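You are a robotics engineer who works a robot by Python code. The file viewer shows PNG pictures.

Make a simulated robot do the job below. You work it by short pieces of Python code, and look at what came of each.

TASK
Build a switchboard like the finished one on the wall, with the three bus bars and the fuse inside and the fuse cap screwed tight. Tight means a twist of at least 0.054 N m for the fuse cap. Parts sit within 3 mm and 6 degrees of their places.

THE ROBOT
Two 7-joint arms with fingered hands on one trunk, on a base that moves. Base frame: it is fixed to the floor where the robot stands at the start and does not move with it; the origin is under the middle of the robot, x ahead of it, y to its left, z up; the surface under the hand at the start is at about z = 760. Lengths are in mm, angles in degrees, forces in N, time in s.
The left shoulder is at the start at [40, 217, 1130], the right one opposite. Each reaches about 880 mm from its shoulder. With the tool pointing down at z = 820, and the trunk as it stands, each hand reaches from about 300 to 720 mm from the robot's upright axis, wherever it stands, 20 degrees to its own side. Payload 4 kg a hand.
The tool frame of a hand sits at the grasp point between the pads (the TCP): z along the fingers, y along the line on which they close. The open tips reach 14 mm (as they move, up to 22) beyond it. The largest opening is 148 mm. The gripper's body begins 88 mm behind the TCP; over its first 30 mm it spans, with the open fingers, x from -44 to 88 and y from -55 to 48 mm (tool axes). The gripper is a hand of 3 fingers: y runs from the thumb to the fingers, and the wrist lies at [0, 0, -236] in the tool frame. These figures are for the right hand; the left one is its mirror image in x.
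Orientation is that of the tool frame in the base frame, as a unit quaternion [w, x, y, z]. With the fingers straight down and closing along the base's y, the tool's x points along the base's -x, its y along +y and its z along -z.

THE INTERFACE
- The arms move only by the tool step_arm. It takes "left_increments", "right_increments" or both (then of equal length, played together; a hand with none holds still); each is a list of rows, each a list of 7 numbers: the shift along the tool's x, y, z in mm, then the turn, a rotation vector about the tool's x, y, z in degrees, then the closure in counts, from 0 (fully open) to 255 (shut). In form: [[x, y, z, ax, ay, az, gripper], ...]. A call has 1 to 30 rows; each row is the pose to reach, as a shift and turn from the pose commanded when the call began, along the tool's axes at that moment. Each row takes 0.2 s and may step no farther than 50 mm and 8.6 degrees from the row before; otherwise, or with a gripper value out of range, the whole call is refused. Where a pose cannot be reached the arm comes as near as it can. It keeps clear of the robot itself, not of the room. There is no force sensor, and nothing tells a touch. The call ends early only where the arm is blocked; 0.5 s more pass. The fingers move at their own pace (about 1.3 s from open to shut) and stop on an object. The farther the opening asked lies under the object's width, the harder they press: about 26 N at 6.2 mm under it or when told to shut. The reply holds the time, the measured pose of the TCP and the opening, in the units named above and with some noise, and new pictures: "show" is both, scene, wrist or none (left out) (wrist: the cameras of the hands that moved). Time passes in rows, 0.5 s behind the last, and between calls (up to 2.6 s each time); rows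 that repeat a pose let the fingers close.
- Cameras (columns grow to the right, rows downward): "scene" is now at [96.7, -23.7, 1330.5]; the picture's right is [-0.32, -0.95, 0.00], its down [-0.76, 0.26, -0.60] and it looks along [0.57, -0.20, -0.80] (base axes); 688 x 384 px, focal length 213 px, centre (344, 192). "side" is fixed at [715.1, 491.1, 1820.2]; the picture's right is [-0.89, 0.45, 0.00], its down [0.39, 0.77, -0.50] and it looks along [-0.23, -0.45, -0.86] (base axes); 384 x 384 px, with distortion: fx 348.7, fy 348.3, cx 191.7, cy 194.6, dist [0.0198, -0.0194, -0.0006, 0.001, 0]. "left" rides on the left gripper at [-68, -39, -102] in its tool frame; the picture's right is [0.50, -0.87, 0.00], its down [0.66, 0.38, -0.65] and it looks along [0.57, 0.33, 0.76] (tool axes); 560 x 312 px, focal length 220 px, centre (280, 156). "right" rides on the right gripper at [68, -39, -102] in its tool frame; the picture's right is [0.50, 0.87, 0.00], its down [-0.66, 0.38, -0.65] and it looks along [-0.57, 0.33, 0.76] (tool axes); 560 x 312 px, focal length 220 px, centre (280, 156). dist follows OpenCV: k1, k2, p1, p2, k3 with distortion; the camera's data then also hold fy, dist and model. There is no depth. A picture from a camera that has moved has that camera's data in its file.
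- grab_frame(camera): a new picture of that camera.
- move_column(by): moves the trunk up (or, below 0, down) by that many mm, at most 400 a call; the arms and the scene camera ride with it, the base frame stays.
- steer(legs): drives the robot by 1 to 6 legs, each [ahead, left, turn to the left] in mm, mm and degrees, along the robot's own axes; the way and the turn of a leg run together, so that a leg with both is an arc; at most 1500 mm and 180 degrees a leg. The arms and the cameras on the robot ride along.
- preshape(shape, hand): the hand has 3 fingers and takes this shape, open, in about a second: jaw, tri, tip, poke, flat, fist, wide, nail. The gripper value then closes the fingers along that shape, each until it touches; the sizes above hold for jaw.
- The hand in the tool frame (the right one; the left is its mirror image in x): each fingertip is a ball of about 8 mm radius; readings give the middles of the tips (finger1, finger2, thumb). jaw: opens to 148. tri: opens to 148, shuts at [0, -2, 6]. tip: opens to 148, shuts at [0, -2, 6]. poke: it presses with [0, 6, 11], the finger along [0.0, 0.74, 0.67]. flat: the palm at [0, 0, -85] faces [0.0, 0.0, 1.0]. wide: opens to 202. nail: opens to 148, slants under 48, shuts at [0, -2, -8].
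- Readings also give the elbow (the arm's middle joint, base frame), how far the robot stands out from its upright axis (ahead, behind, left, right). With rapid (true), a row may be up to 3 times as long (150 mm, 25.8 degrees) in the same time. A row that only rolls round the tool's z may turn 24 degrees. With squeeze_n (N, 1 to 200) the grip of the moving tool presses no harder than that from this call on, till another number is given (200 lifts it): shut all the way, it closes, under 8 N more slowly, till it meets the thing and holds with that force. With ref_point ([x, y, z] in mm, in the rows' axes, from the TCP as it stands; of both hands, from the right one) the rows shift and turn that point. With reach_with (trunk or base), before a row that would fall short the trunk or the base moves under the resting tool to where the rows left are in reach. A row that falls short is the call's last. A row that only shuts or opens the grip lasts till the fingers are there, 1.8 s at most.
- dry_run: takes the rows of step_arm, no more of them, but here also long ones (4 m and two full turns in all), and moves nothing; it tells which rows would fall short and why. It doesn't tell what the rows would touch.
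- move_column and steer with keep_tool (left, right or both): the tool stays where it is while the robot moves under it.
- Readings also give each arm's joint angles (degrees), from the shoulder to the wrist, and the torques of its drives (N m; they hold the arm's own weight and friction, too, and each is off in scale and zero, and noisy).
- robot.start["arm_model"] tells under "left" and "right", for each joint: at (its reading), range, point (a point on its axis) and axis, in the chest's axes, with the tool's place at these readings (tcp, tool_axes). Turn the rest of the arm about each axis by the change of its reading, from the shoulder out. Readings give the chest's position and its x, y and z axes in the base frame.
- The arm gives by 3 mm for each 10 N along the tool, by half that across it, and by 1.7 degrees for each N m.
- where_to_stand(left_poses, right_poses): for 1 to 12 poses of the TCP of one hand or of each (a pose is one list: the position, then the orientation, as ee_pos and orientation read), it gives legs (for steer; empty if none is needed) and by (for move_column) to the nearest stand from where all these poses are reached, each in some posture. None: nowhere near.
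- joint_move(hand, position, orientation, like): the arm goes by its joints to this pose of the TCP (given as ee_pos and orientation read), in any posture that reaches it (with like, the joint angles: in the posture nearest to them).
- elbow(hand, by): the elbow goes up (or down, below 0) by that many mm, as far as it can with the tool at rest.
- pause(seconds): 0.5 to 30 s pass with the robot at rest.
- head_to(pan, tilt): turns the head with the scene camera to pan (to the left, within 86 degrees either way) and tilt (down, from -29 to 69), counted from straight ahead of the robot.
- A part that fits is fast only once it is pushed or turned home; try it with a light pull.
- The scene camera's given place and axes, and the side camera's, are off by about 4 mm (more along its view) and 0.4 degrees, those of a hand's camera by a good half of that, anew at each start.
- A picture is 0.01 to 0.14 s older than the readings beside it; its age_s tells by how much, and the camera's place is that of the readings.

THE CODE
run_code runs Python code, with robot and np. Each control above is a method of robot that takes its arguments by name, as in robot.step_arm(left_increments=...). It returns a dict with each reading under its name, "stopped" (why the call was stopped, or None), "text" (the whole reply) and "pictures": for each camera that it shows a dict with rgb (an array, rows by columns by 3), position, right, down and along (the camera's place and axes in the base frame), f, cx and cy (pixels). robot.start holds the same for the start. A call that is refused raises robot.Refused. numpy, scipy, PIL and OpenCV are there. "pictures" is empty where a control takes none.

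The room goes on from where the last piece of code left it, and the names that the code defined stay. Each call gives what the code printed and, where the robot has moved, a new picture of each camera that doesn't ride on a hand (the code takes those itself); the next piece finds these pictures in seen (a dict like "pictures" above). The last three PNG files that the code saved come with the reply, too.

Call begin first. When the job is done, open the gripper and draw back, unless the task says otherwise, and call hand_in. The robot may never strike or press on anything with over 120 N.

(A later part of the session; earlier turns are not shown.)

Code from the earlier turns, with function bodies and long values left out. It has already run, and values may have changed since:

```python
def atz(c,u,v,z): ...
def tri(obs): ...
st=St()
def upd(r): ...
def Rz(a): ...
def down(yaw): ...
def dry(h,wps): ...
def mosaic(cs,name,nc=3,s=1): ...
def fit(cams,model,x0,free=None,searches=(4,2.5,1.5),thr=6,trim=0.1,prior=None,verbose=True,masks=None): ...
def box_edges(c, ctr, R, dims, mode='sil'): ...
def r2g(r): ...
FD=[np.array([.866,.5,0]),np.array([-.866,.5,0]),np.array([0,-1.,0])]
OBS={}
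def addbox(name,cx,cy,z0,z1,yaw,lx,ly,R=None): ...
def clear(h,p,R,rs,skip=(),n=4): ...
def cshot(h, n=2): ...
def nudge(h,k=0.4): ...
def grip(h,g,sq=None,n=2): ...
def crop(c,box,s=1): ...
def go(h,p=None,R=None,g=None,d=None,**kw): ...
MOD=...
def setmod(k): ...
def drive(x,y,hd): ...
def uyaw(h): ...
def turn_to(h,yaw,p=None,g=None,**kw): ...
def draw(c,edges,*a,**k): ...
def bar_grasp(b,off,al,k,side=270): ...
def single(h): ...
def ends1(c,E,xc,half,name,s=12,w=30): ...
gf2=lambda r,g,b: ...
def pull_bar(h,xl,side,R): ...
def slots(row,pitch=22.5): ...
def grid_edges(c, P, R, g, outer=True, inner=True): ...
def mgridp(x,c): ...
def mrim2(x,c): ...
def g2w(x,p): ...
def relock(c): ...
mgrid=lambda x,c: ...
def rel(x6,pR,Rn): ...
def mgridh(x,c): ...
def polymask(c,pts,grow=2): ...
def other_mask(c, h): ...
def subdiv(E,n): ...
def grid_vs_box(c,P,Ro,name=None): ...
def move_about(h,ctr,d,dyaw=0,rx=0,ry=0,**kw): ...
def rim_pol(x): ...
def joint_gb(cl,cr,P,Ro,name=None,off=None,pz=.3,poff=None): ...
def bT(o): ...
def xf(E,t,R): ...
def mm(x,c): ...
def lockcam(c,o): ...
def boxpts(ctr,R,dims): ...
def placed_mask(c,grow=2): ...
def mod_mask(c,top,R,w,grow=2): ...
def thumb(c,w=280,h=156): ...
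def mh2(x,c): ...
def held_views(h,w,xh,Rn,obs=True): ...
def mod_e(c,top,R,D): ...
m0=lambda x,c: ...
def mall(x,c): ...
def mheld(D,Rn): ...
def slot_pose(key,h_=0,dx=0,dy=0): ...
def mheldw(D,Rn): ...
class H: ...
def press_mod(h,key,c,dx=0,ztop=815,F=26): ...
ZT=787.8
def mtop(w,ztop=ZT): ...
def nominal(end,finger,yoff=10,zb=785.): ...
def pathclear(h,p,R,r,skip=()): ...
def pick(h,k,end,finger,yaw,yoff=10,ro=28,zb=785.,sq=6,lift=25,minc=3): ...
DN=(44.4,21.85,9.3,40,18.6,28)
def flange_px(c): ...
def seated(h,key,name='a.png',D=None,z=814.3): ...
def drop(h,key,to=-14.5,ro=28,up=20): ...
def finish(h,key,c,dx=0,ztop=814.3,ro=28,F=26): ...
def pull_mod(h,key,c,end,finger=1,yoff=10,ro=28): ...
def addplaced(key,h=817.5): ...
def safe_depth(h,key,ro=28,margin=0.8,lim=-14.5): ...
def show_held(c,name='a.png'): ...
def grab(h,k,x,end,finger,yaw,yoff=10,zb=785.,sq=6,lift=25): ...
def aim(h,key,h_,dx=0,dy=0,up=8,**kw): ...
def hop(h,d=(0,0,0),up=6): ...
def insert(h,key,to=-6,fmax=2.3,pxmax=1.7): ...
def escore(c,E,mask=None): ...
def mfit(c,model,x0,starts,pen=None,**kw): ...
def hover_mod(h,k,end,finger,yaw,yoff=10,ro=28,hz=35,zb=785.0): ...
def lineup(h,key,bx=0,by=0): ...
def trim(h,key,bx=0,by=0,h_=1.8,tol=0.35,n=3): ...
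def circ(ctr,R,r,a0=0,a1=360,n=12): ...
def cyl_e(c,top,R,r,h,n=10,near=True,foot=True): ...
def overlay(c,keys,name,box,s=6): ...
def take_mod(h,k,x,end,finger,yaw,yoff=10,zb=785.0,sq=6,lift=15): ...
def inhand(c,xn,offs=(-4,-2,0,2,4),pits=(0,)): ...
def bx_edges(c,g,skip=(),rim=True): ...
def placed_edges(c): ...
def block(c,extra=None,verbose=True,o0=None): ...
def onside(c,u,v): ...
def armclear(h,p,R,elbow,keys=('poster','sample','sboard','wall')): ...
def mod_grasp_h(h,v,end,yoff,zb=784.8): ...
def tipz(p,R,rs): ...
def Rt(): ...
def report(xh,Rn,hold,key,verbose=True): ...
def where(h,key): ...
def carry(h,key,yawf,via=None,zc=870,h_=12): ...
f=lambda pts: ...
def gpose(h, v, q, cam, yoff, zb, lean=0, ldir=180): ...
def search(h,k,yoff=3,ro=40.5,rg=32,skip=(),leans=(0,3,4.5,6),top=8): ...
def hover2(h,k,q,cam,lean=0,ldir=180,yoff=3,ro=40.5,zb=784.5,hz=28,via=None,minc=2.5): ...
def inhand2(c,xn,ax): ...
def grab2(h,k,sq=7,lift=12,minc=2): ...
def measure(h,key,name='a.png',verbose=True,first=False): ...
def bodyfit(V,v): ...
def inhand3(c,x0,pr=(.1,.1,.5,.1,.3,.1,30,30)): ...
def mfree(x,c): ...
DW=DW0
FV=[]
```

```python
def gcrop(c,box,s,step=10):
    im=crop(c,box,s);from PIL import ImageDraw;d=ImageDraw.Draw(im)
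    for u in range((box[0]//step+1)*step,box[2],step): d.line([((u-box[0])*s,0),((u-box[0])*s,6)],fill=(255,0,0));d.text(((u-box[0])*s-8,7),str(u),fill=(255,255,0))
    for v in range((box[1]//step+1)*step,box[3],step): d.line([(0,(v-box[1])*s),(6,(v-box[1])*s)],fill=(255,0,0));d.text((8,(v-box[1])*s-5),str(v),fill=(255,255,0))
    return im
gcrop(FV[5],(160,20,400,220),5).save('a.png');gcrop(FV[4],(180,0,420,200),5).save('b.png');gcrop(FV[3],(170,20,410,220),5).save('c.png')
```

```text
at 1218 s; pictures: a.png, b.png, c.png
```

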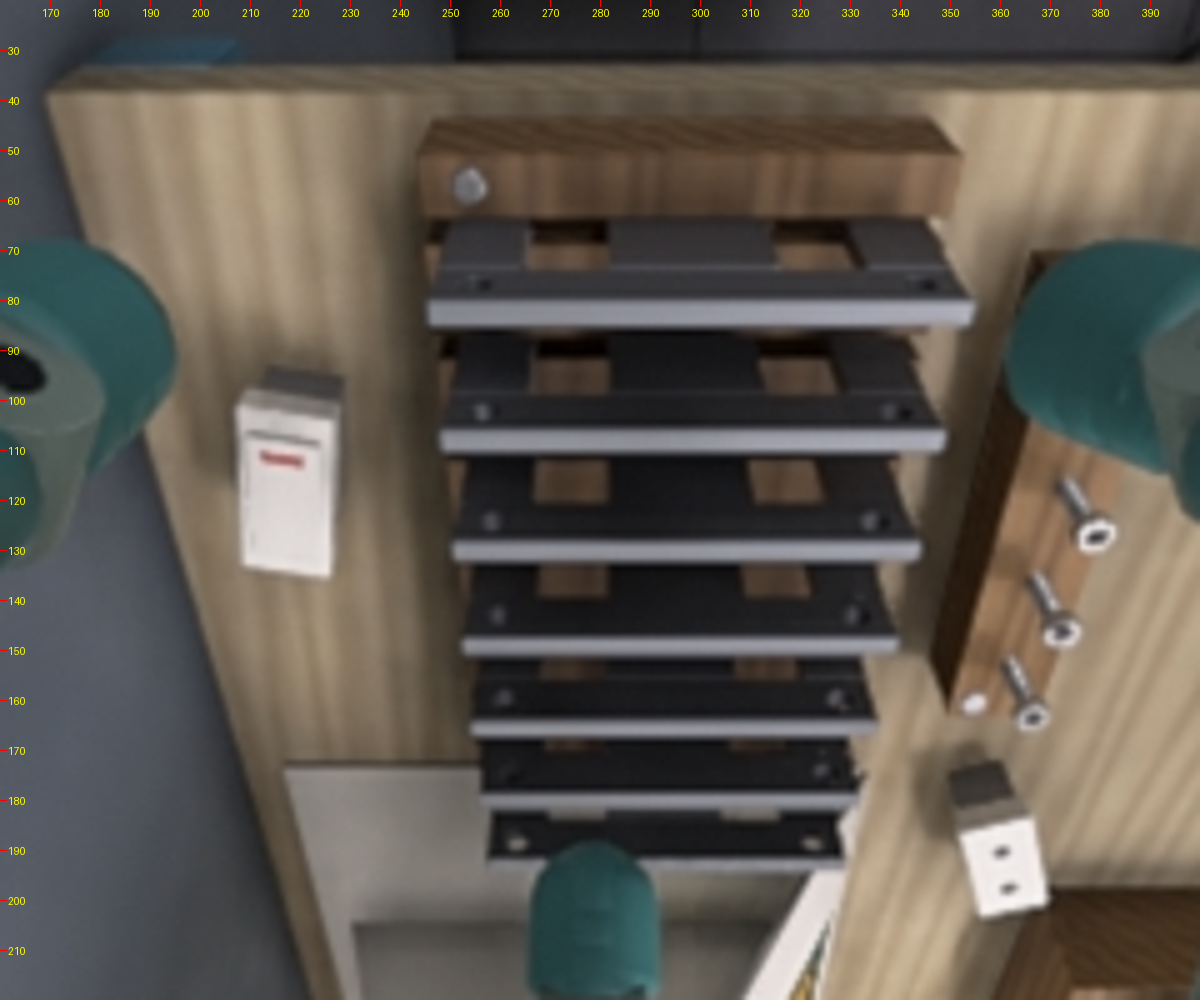

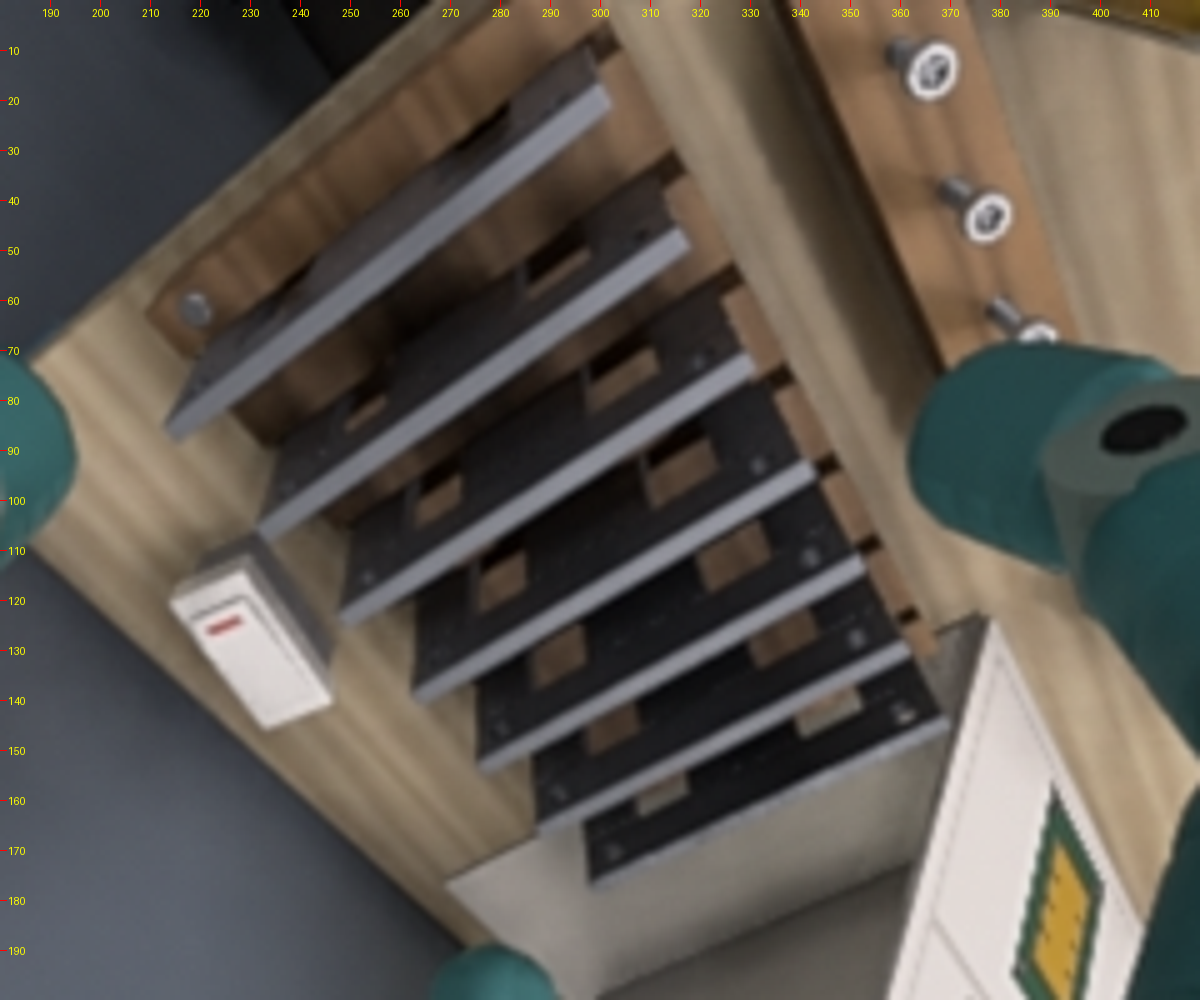

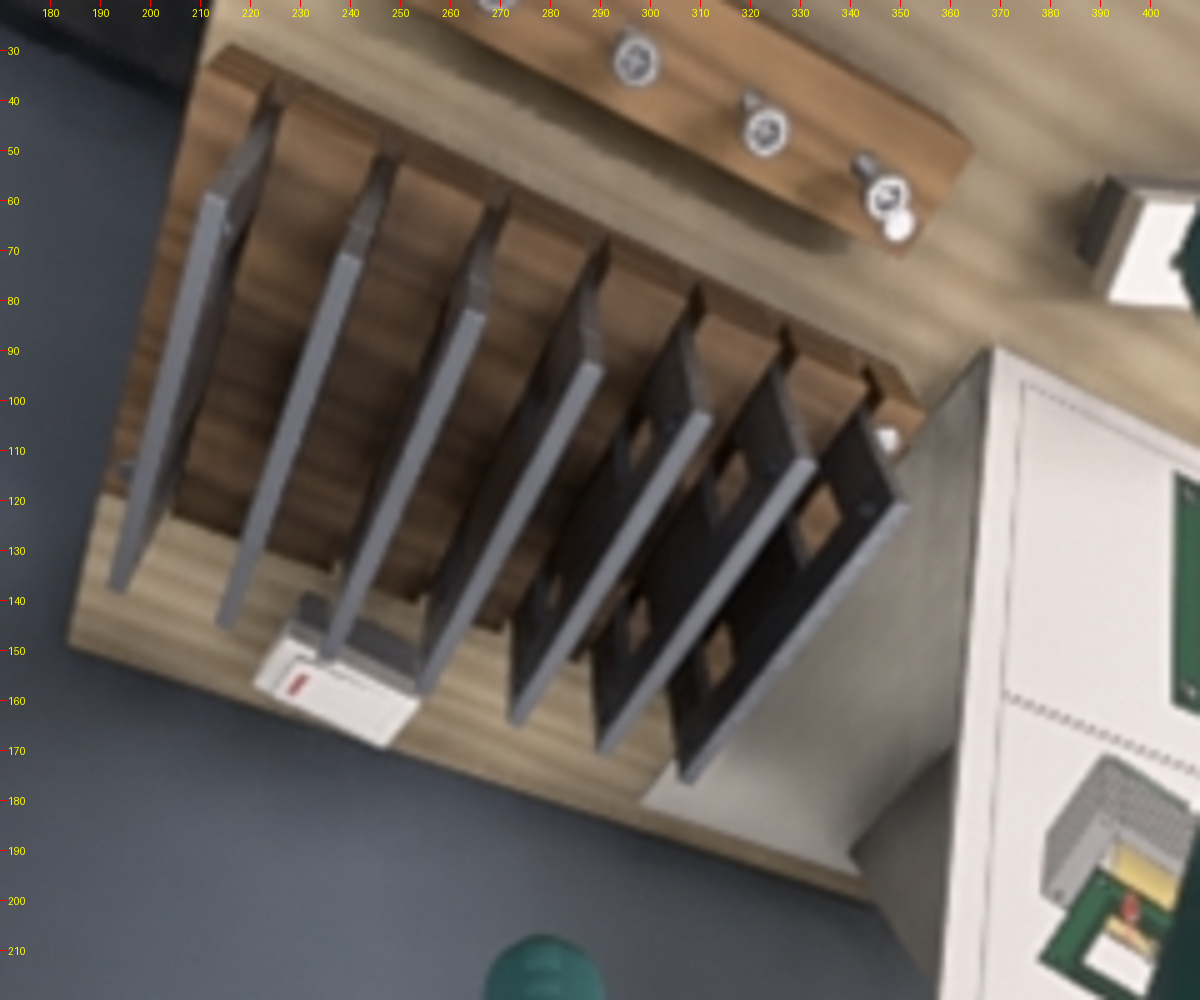

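```python
import inspect
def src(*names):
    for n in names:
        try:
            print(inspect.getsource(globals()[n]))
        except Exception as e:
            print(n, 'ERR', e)
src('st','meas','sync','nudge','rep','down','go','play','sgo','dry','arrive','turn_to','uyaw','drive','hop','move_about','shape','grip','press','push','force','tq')
```

```text
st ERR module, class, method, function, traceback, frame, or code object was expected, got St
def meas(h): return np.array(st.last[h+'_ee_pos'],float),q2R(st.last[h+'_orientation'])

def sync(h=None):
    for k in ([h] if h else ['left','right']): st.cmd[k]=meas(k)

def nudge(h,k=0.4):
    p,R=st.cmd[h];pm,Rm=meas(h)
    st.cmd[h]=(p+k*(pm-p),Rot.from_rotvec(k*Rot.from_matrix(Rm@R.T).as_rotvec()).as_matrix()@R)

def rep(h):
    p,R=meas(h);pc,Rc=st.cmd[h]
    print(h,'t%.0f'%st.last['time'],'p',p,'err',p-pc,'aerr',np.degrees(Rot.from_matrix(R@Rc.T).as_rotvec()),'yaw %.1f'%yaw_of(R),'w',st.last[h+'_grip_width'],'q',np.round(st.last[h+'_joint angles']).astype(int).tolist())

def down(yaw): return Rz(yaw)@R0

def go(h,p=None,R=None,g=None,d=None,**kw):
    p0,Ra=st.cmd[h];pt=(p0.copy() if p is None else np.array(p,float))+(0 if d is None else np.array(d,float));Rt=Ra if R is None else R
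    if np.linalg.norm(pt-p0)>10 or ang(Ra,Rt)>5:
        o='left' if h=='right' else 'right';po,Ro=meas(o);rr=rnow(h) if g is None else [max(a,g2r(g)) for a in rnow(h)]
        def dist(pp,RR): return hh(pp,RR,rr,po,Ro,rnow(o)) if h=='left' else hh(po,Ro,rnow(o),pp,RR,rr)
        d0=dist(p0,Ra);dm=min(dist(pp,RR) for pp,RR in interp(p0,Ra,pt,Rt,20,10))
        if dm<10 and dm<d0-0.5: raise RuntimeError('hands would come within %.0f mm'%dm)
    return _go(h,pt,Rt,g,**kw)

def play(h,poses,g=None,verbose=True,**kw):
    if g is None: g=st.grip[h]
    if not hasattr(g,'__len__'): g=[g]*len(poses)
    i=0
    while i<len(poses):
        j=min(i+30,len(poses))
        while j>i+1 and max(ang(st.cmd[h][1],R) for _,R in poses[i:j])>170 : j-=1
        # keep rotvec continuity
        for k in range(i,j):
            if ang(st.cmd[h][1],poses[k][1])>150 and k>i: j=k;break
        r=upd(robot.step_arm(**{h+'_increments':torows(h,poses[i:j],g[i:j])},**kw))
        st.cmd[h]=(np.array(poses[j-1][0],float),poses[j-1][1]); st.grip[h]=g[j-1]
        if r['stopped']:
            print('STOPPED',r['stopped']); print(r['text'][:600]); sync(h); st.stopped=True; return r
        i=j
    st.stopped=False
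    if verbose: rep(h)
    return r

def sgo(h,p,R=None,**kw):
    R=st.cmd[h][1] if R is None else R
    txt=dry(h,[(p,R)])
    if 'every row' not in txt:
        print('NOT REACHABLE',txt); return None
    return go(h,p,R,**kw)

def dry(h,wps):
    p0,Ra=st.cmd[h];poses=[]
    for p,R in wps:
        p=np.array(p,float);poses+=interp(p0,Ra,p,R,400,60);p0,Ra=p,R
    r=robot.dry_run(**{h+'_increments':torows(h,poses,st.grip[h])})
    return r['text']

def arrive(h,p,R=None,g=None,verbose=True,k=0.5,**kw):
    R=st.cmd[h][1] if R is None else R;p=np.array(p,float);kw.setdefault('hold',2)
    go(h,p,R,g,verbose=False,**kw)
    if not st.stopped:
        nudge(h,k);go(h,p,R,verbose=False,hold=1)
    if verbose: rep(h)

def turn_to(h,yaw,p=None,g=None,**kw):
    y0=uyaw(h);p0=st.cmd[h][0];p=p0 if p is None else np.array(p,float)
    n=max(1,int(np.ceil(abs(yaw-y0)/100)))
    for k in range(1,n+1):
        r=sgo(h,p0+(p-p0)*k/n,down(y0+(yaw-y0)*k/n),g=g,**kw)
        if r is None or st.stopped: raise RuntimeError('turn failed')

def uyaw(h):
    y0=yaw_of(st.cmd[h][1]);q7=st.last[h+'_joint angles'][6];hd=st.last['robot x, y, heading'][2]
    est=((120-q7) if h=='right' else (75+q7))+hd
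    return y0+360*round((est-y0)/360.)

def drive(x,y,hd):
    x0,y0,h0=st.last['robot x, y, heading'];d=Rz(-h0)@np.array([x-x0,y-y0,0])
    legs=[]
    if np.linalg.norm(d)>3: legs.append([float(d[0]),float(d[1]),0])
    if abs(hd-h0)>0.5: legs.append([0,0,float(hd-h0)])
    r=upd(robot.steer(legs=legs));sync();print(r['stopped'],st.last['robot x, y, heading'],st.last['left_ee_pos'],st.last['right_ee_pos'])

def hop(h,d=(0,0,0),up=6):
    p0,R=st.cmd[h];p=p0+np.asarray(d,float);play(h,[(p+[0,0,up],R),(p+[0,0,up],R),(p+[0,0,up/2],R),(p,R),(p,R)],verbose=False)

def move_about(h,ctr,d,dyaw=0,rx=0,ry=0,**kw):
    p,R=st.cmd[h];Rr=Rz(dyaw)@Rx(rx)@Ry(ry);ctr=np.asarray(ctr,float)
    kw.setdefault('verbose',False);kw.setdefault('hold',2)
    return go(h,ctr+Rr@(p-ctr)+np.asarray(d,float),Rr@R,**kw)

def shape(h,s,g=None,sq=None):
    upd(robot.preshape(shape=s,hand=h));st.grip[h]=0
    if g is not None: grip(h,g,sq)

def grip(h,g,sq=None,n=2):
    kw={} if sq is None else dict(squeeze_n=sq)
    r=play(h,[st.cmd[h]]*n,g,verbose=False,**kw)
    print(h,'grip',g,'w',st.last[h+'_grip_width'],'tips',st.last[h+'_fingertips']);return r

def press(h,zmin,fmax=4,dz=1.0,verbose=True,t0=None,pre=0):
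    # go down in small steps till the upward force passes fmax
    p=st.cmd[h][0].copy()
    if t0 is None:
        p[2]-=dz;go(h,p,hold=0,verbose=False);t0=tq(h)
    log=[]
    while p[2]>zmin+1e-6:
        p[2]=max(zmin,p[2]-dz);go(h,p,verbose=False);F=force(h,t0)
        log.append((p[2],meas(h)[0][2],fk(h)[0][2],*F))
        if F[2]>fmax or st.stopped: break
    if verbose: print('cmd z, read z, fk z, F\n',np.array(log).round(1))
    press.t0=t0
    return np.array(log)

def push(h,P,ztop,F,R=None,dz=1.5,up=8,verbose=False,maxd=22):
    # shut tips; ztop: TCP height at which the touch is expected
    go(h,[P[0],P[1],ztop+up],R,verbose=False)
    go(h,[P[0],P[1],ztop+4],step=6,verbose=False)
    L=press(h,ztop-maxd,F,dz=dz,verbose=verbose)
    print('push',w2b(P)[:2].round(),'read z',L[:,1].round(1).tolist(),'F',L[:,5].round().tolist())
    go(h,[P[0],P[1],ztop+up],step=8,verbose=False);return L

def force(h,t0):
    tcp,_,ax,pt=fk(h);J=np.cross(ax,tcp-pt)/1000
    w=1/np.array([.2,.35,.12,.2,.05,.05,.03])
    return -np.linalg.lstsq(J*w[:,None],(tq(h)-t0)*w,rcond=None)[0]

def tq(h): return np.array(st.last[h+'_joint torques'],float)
at 1218 s; pictures: none, as the robot has not moved
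```

```python
print(tri([(FV[5],245.8,82.5),(FV[4],214,86.5),(FV[3],193.3,137.5)]))
print(tri([(FV[5],354,82.5),(FV[4],301,19),(FV[3],213,59)]))
print(tri([(FV[5],257.5,192.5),(FV[4],298.5,176.5),(FV[3],307.5,176)]))
print(tri([(FV[5],217.3,118),(FV[4],230,130)]))
print(tri([(FV[5],169,38),(FV[3],183.5,149)]))
print(atz(FV[5],360.5,193,ZT))
for i,c in enumerate(FV): print(i,np.round(c['position']),np.round(c['along'],2))
mosaic(FV[:6],'a.png',2,1.5)
for k,v in OBS.items(): print(k,v[0].round(),v[2].round(),round(np.degrees(np.arctan2(v[1][1,0],v[1][0,0])),1))
print(DN,DW)
```

```text
(array([ 641.22, -884.54,  826.38]), [[0.4, -0.8], [0.1, -0.3], [0.4, 0.8]])
(array([ 545.46, -876.4 ,  827.04]), [[0.5, -0.5], [0.0, -0.7], [0.7, 1.1]])
(array([ 653.86, -733.9 ,  825.93]), [[0.2, -0.5], [0.2, 0.3], [0.0, 0.3]])
(array([ 691.22, -828.68,  788.48]), [[-0.1, 0.1], [-0.0, -0.1]])
(array([ 727.66, -911.83,  757.22]), [[0.1, -0.1], [0.1, 0.1]])
[ 498.6 -672.4  787.8]
0 [ 321. -719. 1002.] [ 0.65  0.   -0.76]
1 [ 390. -799. 1012.] [ 0.65  0.   -0.76]
2 [ 410. -858.  993.] [ 0.32  0.56 -0.76]
3 [ 466. -842. 1033.] [ 0.61  0.22 -0.76]
4 [ 539. -910. 1027.] [ 0.42  0.5  -0.76]
5 [ 605. -959. 1017.] [ 0.06  0.65 -0.76]
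6 [ 578. -904. 1033.] [ 0.22  0.61 -0.76]
jig [ 412. -574.  782.] [80. 47. 22.] -4.7
jigtop [ 410. -567.  811.] [58. 45.  8.] -4.7
cover [ 492. -153.  773.] [121.  76.   7.] -4.7
cap [449. 399. 766.] [8. 8. 6.] 0.0
wall [ 871.  256. 1000.] [  50. 2000. 1000.] -4.7
sample [754.  60. 939.] [ 34. 122.  78.] -4.7
sboard [783.  58. 954.] [  8. 145. 120.] -4.7
boxframe [447.  84. 768.] [ 90. 135.   8.] -4.7
boxtop [447.  84. 782.] [ 75. 120.  22.] -4.8
p01 [484. 126. 810.] [22. 11.  5.] -4.8
r01 [484. 126. 811.] [17.  8.  6.] -4.8
p03 [478.  59. 810.] [22. 11.  5.] -4.8
r03 [478.  59. 811.] [17.  8.  6.] -4.8
p14 [414.  87. 810.] [22. 11.  5.] -4.8
r14 [414.  87. 811.] [17.  8.  6.] -4.8
p12 [418. 132. 810.] [22. 11.  5.] -4.8
r12 [418. 132. 810.] [17.  8.  6.] -4.8
p10 [422. 177. 810.] [22. 11.  5.] -4.8
r10 [422. 177. 811.] [17.  8.  6.] -4.8
p11 [420. 154. 810.] [22. 11.  5.] -4.8
boss [420. 154. 812.] [5. 5. 7.] 0.0
p00 [487. 160. 810.] [22. 22.  5.] -4.8
p16 [408.   9. 810.] [22. 22.  5.] -4.8
poster [ 633. -492.  890.] [151. 211.   3.] -4.7
pbase [ 655. -494.  762.] [ 95. 209.   2.] -4.8
knob [ 648. -201.  768.] [13. 13.  8.] 0.0
fblock [ 664. -135.  766.] [12. 21.  6.] -4.8
fuse [ 664. -135.  772.] [ 4.  4. 12.] 0.0
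p02 [481.  93. 810.] [22. 22.  5.] -4.8
p15 [412.  53. 810.] [22. 22.  5.] -4.8
shaft [412.  53. 815.] [ 4.  4. 10.] 0.0
(44.4, 21.85, 9.3, 40, 18.6, 28) (44.4, 44.3, 9.3, 40, 41, 28)
at 1218 s; pictures: a.png
```

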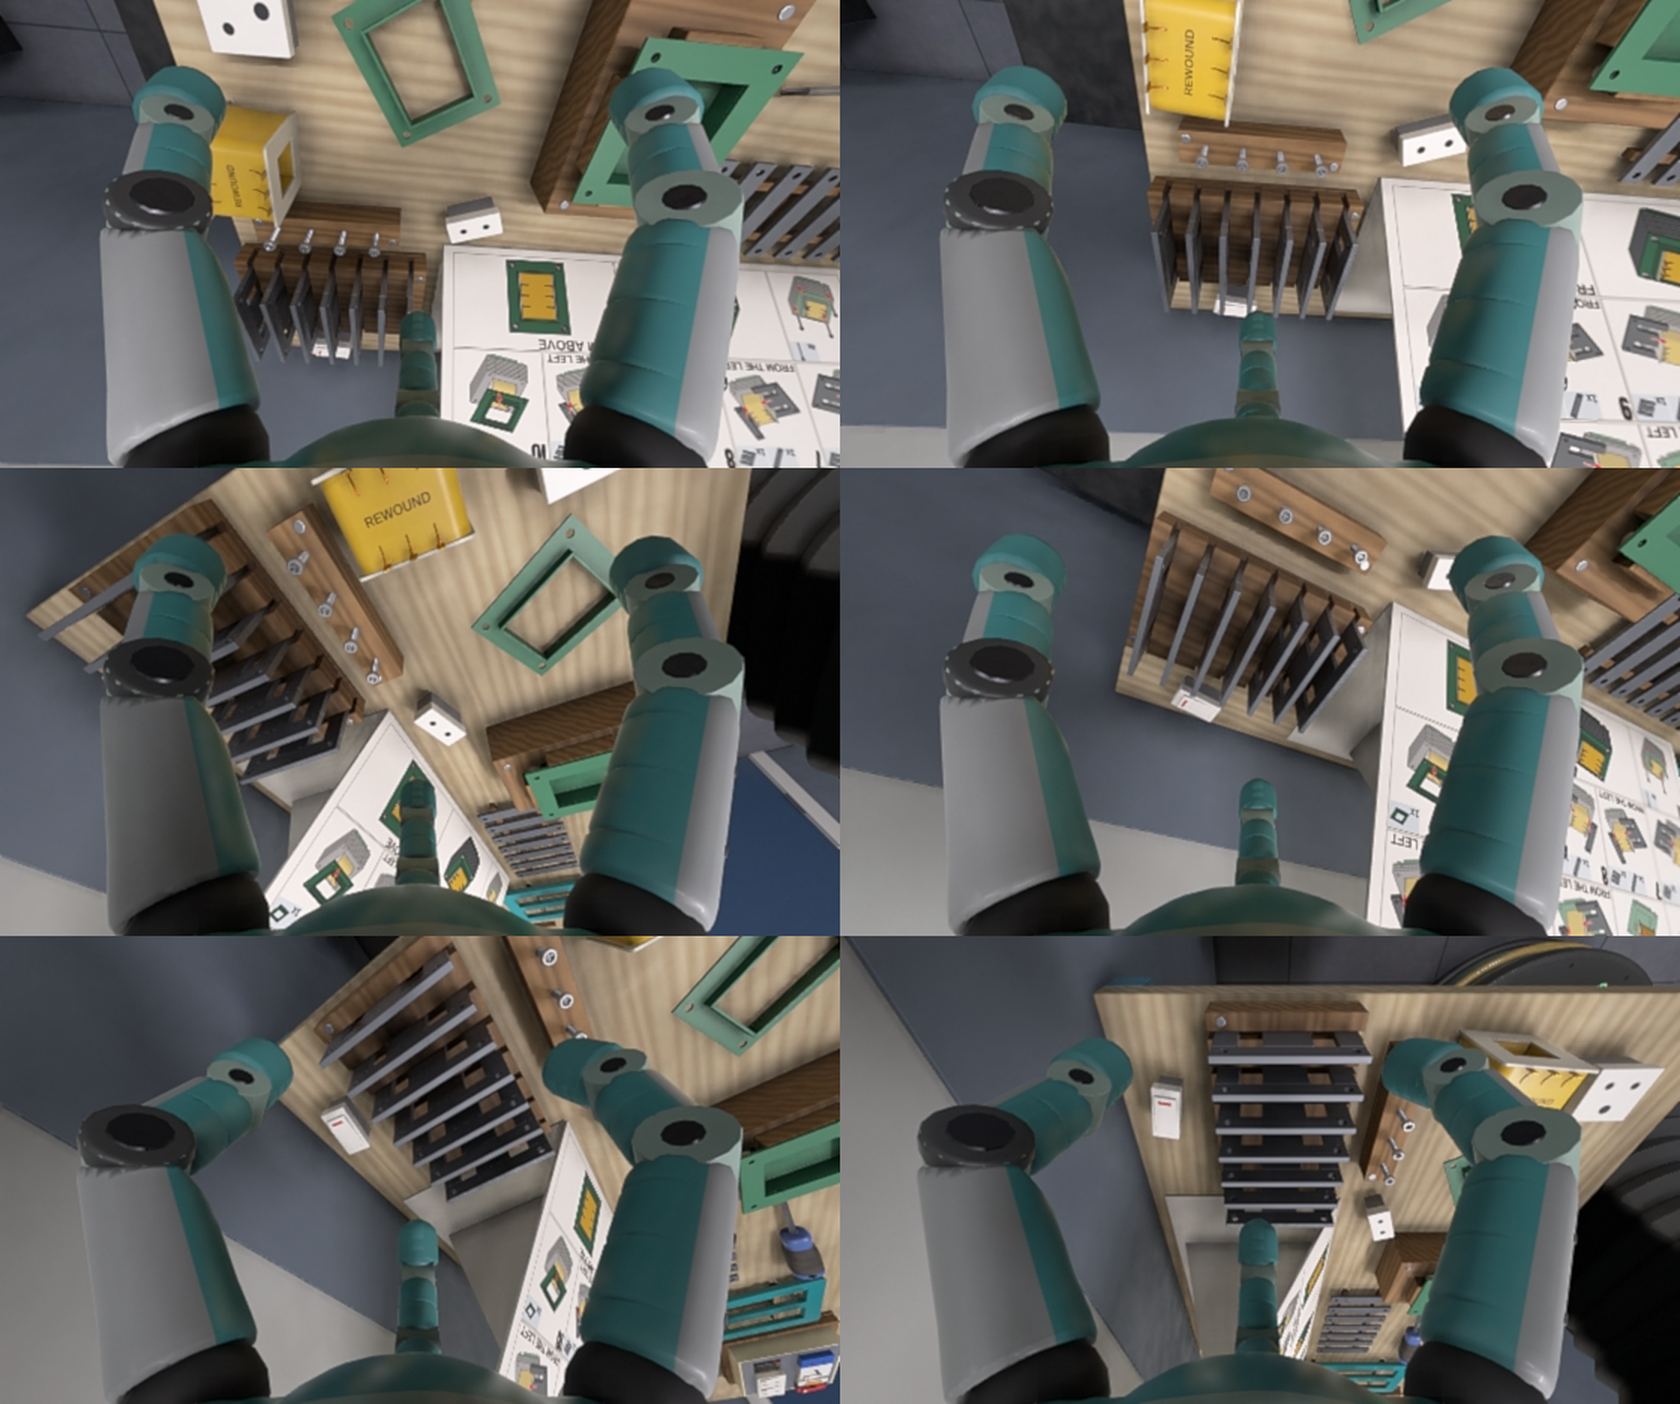

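```python
gcrop(FV[1],(180,0,400,130),6).save('a.png')
gcrop(FV[2],(160,0,440,200),5).save('b.png')
gcrop(FV[0],(110,0,400,190),5).save('c.png')
```

```text
at 1218 s; pictures: a.png, b.png, c.png
```

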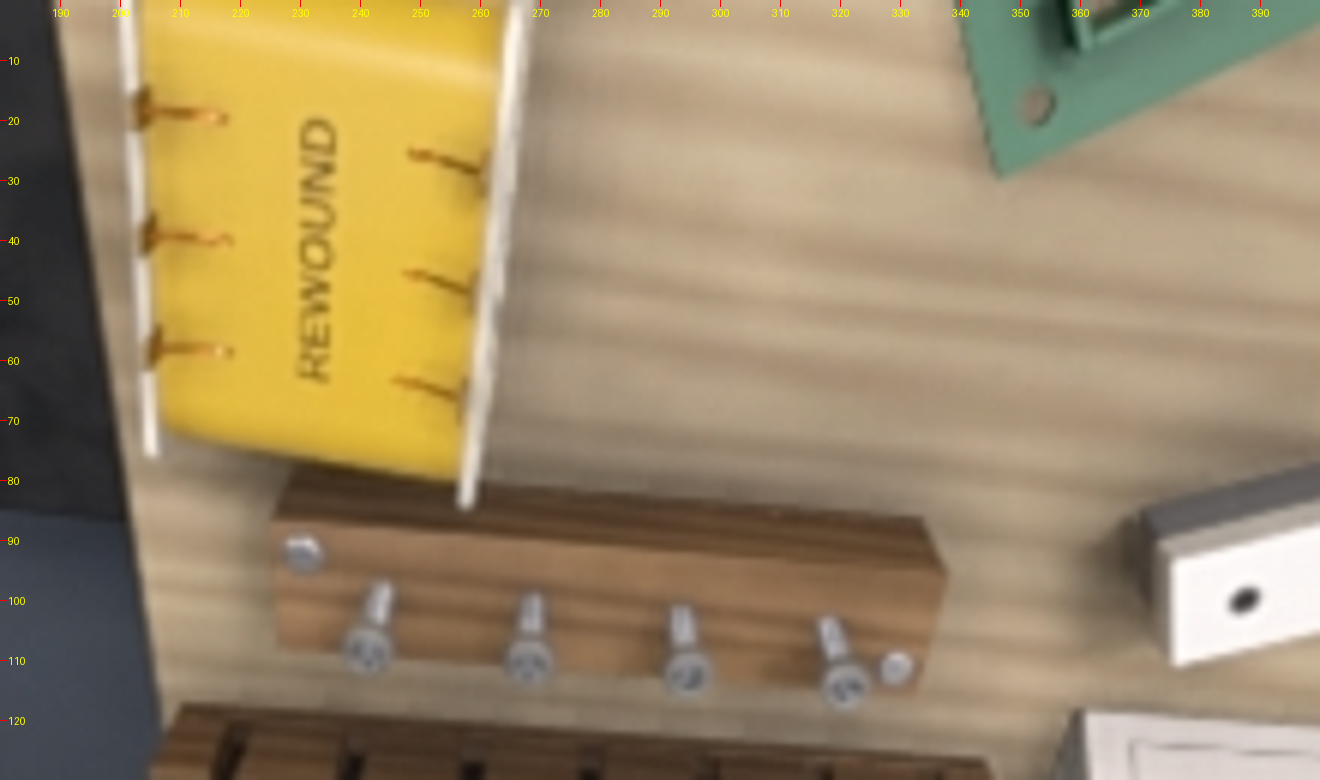

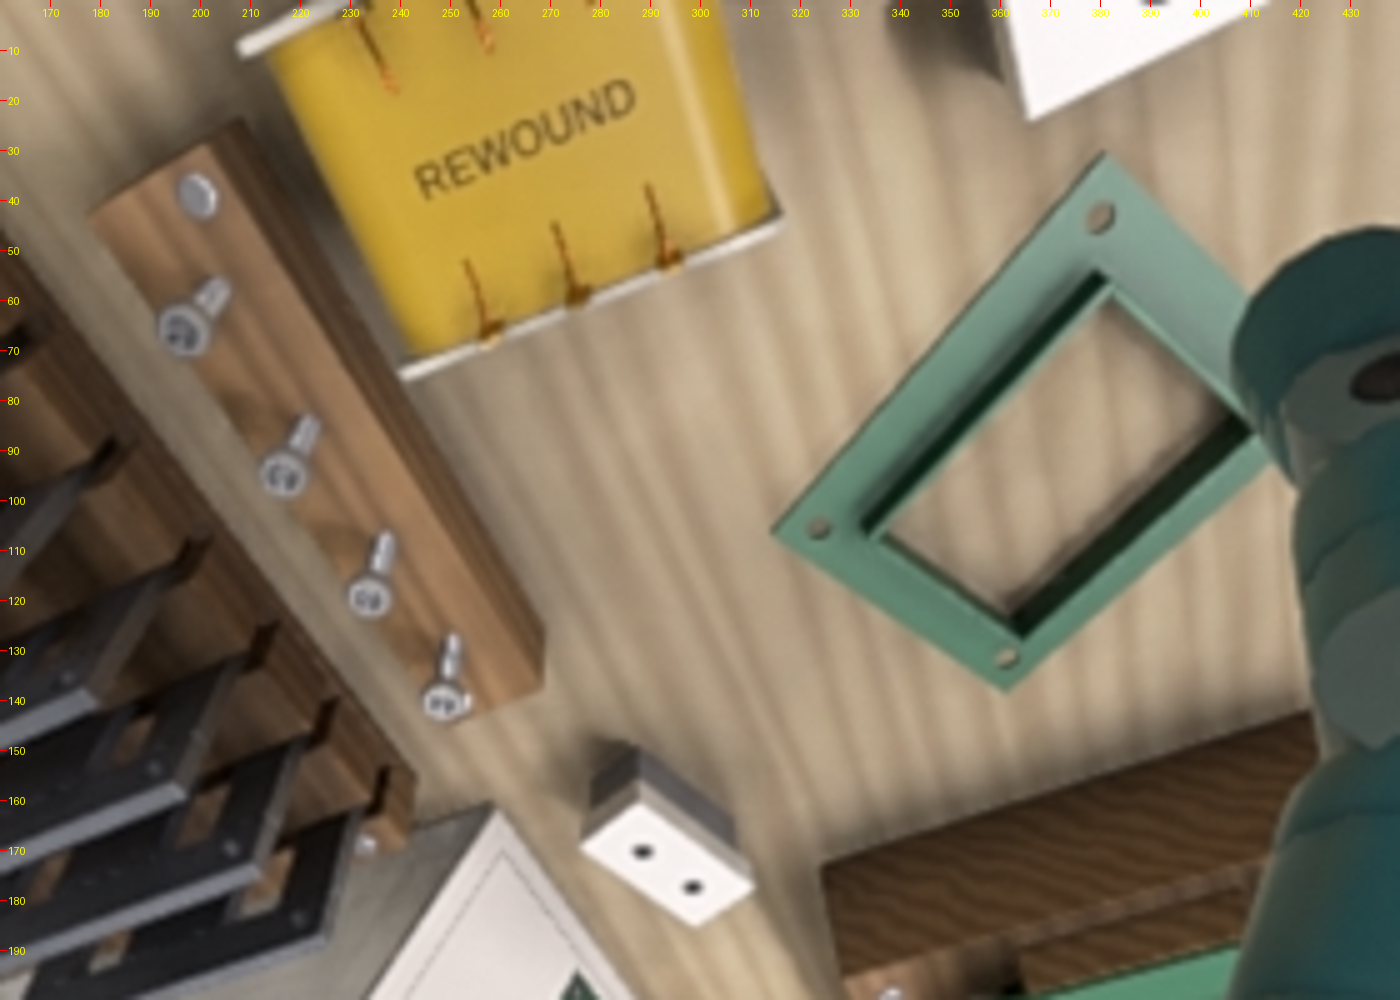

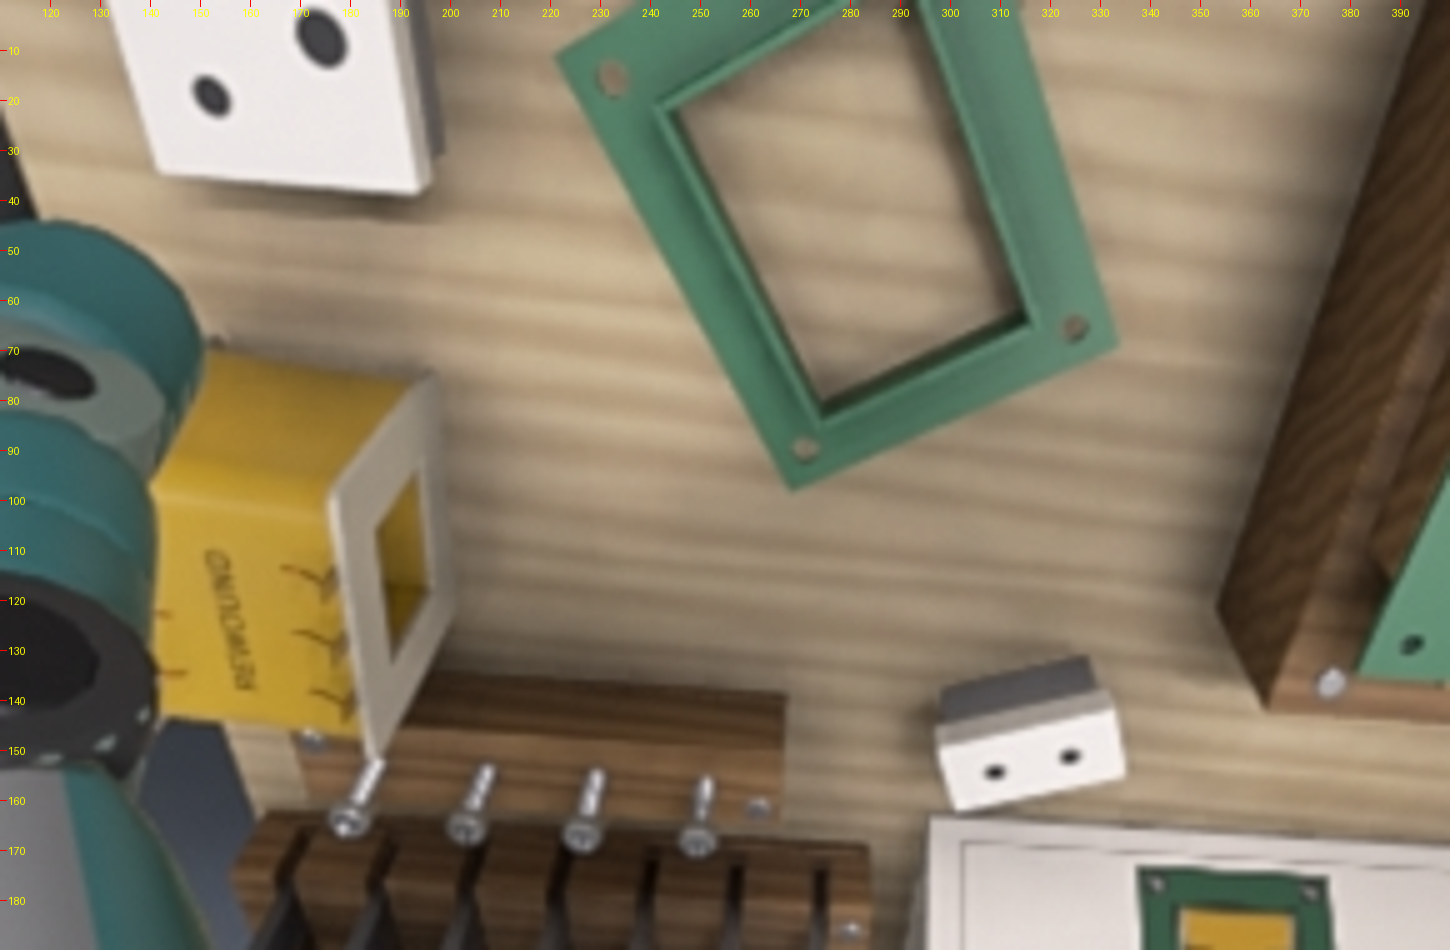

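```python
print('screw4',tri([(FV[1],320.8,114.5),(FV[2],248.5,140),(FV[0],249.5,168)]))
print('screw1',tri([(FV[1],241.3,108.5),(FV[2],196.3,66),(FV[0],179.7,164)]))
print('sblock corner',tri([(FV[1],337.5,95),(FV[2],268.6,137.5),(FV[0],266.8,149.5)]))
print('coil far +y',tri([(FV[1],258.5,84.6),(FV[2],241,76.3),(FV[0],185.5,152)]))
print('coil near +y',tri([(FV[2],316.5,45.5),(FV[0],177,99.5)]))
print('coil far -y',tri([(FV[1],204,76),(FV[2],207.5,9)]))
print('green',[atz(FV[0],u,v,762).round(1) for u,v in[(221,11),(268.5,98.3),(334,68.5)]], tri([(FV[0],243,21.5),(FV[2],382,57)]))
print('socket',[atz(FV[0],u,v,ZT).round(1) for u,v in[(141.5,34),(194,38.5),(174,7.5),(152.3,19)]],tri([(FV[0],194,38.5),(FV[2],366,24)]))
print('2pin',[atz(FV[0],u,v,ZT).round(1) for u,v in[(298,149),(301,162),(335,155),(333,142),(309,154.3),(324,151.2)]],tri([(FV[0],309,154.3),(FV[2],288.5,170.2),(FV[1],287.5+100,99.8)]),tri([(FV[0],324,151.2),(FV[2],298.5,177.3)]))
print('poster corner',tri([(FV[0],296,163),(FV[1],360.5,118.5),(FV[2],259,162)]))
print('jig corner',tri([(FV[0],363.5,142),(FV[2],329,195.5)]))
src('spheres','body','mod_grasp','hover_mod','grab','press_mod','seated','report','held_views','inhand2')
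print(FD)
```

```text
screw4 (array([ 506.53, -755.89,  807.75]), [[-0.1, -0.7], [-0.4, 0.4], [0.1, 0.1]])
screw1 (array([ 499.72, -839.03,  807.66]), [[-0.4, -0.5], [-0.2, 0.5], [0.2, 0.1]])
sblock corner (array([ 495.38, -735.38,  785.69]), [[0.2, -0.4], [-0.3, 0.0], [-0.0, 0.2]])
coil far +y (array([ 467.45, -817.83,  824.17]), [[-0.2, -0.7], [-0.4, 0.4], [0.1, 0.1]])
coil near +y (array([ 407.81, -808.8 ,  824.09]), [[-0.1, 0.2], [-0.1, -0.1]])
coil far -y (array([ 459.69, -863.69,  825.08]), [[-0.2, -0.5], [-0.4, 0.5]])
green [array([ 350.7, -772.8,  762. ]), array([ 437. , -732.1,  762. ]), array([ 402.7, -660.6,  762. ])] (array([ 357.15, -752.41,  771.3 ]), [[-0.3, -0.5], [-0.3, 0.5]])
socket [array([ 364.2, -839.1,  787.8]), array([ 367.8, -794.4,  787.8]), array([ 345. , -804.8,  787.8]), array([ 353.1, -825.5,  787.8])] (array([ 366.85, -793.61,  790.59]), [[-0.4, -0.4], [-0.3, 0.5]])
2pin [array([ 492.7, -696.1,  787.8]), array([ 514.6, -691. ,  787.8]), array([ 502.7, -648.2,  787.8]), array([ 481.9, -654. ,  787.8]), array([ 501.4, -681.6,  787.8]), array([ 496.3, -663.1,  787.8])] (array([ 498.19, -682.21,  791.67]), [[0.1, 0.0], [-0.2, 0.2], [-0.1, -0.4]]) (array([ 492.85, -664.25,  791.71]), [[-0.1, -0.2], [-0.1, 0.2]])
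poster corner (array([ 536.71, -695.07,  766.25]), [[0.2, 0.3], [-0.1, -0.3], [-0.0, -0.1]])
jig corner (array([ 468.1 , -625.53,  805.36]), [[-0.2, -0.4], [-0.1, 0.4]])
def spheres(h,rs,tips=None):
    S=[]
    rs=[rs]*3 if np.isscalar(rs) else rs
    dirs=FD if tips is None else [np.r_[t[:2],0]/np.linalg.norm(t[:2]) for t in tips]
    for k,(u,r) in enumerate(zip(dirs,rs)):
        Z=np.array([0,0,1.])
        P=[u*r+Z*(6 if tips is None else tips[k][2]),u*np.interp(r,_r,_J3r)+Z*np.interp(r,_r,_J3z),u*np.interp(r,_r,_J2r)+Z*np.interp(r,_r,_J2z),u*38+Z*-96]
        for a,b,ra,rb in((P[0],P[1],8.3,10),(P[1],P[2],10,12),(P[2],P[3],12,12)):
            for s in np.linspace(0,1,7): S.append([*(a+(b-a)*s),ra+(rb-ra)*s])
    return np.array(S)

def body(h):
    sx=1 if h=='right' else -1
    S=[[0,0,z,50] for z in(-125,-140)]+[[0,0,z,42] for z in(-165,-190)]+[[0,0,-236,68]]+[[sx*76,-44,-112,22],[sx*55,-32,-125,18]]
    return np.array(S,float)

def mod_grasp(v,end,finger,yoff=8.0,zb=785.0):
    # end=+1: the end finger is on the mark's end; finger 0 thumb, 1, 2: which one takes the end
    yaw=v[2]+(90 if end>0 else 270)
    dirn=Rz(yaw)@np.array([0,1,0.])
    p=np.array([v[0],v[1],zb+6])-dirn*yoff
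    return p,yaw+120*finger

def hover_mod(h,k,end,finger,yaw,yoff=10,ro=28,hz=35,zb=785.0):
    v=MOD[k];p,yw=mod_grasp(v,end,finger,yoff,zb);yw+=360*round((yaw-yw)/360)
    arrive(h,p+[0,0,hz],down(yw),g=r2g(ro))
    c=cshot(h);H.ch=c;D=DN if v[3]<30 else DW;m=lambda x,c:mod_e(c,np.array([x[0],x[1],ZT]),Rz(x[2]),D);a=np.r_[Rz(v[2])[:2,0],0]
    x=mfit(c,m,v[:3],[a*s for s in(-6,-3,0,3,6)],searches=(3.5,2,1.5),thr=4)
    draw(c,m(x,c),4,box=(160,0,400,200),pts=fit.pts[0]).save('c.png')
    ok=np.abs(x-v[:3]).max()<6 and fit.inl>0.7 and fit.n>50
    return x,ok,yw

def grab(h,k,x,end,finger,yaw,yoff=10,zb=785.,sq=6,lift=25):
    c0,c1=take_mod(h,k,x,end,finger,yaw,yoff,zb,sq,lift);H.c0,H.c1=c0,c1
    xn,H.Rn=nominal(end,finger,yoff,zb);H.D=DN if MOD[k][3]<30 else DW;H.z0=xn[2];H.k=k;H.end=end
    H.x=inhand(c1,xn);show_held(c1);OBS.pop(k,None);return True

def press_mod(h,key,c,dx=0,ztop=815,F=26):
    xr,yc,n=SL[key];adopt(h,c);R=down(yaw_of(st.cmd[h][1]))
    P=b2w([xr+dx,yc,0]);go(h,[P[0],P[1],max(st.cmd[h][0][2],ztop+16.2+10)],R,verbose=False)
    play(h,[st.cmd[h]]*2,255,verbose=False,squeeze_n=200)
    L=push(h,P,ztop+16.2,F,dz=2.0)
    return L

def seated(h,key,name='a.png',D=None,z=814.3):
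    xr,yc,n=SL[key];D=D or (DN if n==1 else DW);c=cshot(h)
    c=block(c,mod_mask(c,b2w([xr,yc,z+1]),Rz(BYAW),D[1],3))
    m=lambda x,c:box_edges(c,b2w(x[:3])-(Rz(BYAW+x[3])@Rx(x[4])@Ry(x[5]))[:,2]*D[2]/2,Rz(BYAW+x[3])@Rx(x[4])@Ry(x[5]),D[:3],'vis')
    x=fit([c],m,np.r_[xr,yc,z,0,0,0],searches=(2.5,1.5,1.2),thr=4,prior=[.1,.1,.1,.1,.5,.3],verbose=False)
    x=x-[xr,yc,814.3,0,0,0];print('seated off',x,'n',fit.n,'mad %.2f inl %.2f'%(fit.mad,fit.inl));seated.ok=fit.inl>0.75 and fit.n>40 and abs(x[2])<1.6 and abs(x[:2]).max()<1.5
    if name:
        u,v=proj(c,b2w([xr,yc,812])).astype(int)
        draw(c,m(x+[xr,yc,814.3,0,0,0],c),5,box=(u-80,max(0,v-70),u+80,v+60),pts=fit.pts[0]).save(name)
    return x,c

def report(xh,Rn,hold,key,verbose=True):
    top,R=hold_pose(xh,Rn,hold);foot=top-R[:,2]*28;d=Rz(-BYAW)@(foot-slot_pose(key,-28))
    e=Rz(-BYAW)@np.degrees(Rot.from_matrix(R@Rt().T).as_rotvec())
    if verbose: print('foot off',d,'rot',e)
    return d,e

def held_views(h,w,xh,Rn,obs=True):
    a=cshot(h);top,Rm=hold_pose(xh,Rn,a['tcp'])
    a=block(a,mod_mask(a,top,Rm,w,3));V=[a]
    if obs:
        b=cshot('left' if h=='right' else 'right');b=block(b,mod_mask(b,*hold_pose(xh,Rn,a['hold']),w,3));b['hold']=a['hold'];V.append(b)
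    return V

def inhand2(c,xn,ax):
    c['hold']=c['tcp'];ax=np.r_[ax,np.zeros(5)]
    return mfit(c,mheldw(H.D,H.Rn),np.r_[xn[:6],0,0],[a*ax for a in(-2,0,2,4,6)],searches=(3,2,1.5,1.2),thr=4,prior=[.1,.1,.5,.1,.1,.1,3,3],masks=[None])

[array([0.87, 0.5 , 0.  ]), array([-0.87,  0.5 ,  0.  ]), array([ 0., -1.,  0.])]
at 1218 s; pictures: none, as the robot has not moved
```

```python
addbox('rack',599.7,-805.1,760,828,-4.7,98,157);addbox('rackb',599.7,-805.1,760,778,-4.7,104,190)
addbox('sblock',503.1,-797.5,760,786,-4.7,28,126);addbox('screws',503.1,-797.5,760,809,-4.7,11,95)
addbox('coil',433.7,-836.2,760,832,-8.8,62,48);addbox('green',376.7,-716.7,760,772,25.3,96,80)
MOD['sock3']=[343.9,-815,85.4,44.5];MOD['pin2']=[498.3,-672.3,104.5,22];MOD['sw4']=[691.2,-828.7,-90,22]
mm=lambda D:(lambda x,c:mod_e(c,np.array([x[0],x[1],ZT]),Rz(x[2]),D))
x=fit([FV[5]],mm(DN),MOD['sw4'][:3],searches=(3.5,2,1.5),thr=4);x=fit([FV[4]],mm(DN),x,searches=(3.5,2,1.5),thr=4);x=fit([FV[4],FV[5]],mm(DN),x,searches=(2,1.5),thr=4);MOD['sw4'][:3]=list(x)
x=fit([FV[0],FV[2]],mm(DN),MOD['pin2'][:3],searches=(3.5,2,1.5),thr=4);MOD['pin2'][:3]=list(x)
for k in MOD: setmod(k)
def obs_e(c,keys):
    E=[]
    for k in keys:
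        ce,Rb,hb=OBS[k];E+=box_edges(c,ce,Rb,hb*2,'vis')
    return [e for e in E if min((np.asarray(e[0])-c['position'])@c['along'],(np.asarray(e[1])-c['position'])@c['along'])>20]
ks=['rack','rackb','sblock','screws','coil','green','sock3','pin2','sw4','jig','jigtop','poster','pbase']
draw(FV[0],obs_e(FV[0],ks),2.5).save('a.png');draw(FV[2],obs_e(FV[2],ks),2.5).save('b.png');draw(FV[5],obs_e(FV[5],ks)+[(np.array([871-50.2+0.0822*(y-256)-0.2,y,760]),np.array([871-50.2+0.0822*(y+50-256)-.2,y+50,760])) for y in range(-950,-600,50)],2.5).save('c.png')
```

```text
fit [ 692.05 -826.57 -105.38] n 95 mad 0.24 inl 0.85
fit [ 692.03 -826.55 -105.19] n 94 mad 0.19 inl 0.95
fit [ 692.04 -826.56 -105.28] n 188 mad 0.21 inl 0.89
fit [ 498.07 -672.31  106.56] n 164 mad 0.38 inl 0.80
at 1218 s; pictures: a.png, b.png, c.png
```

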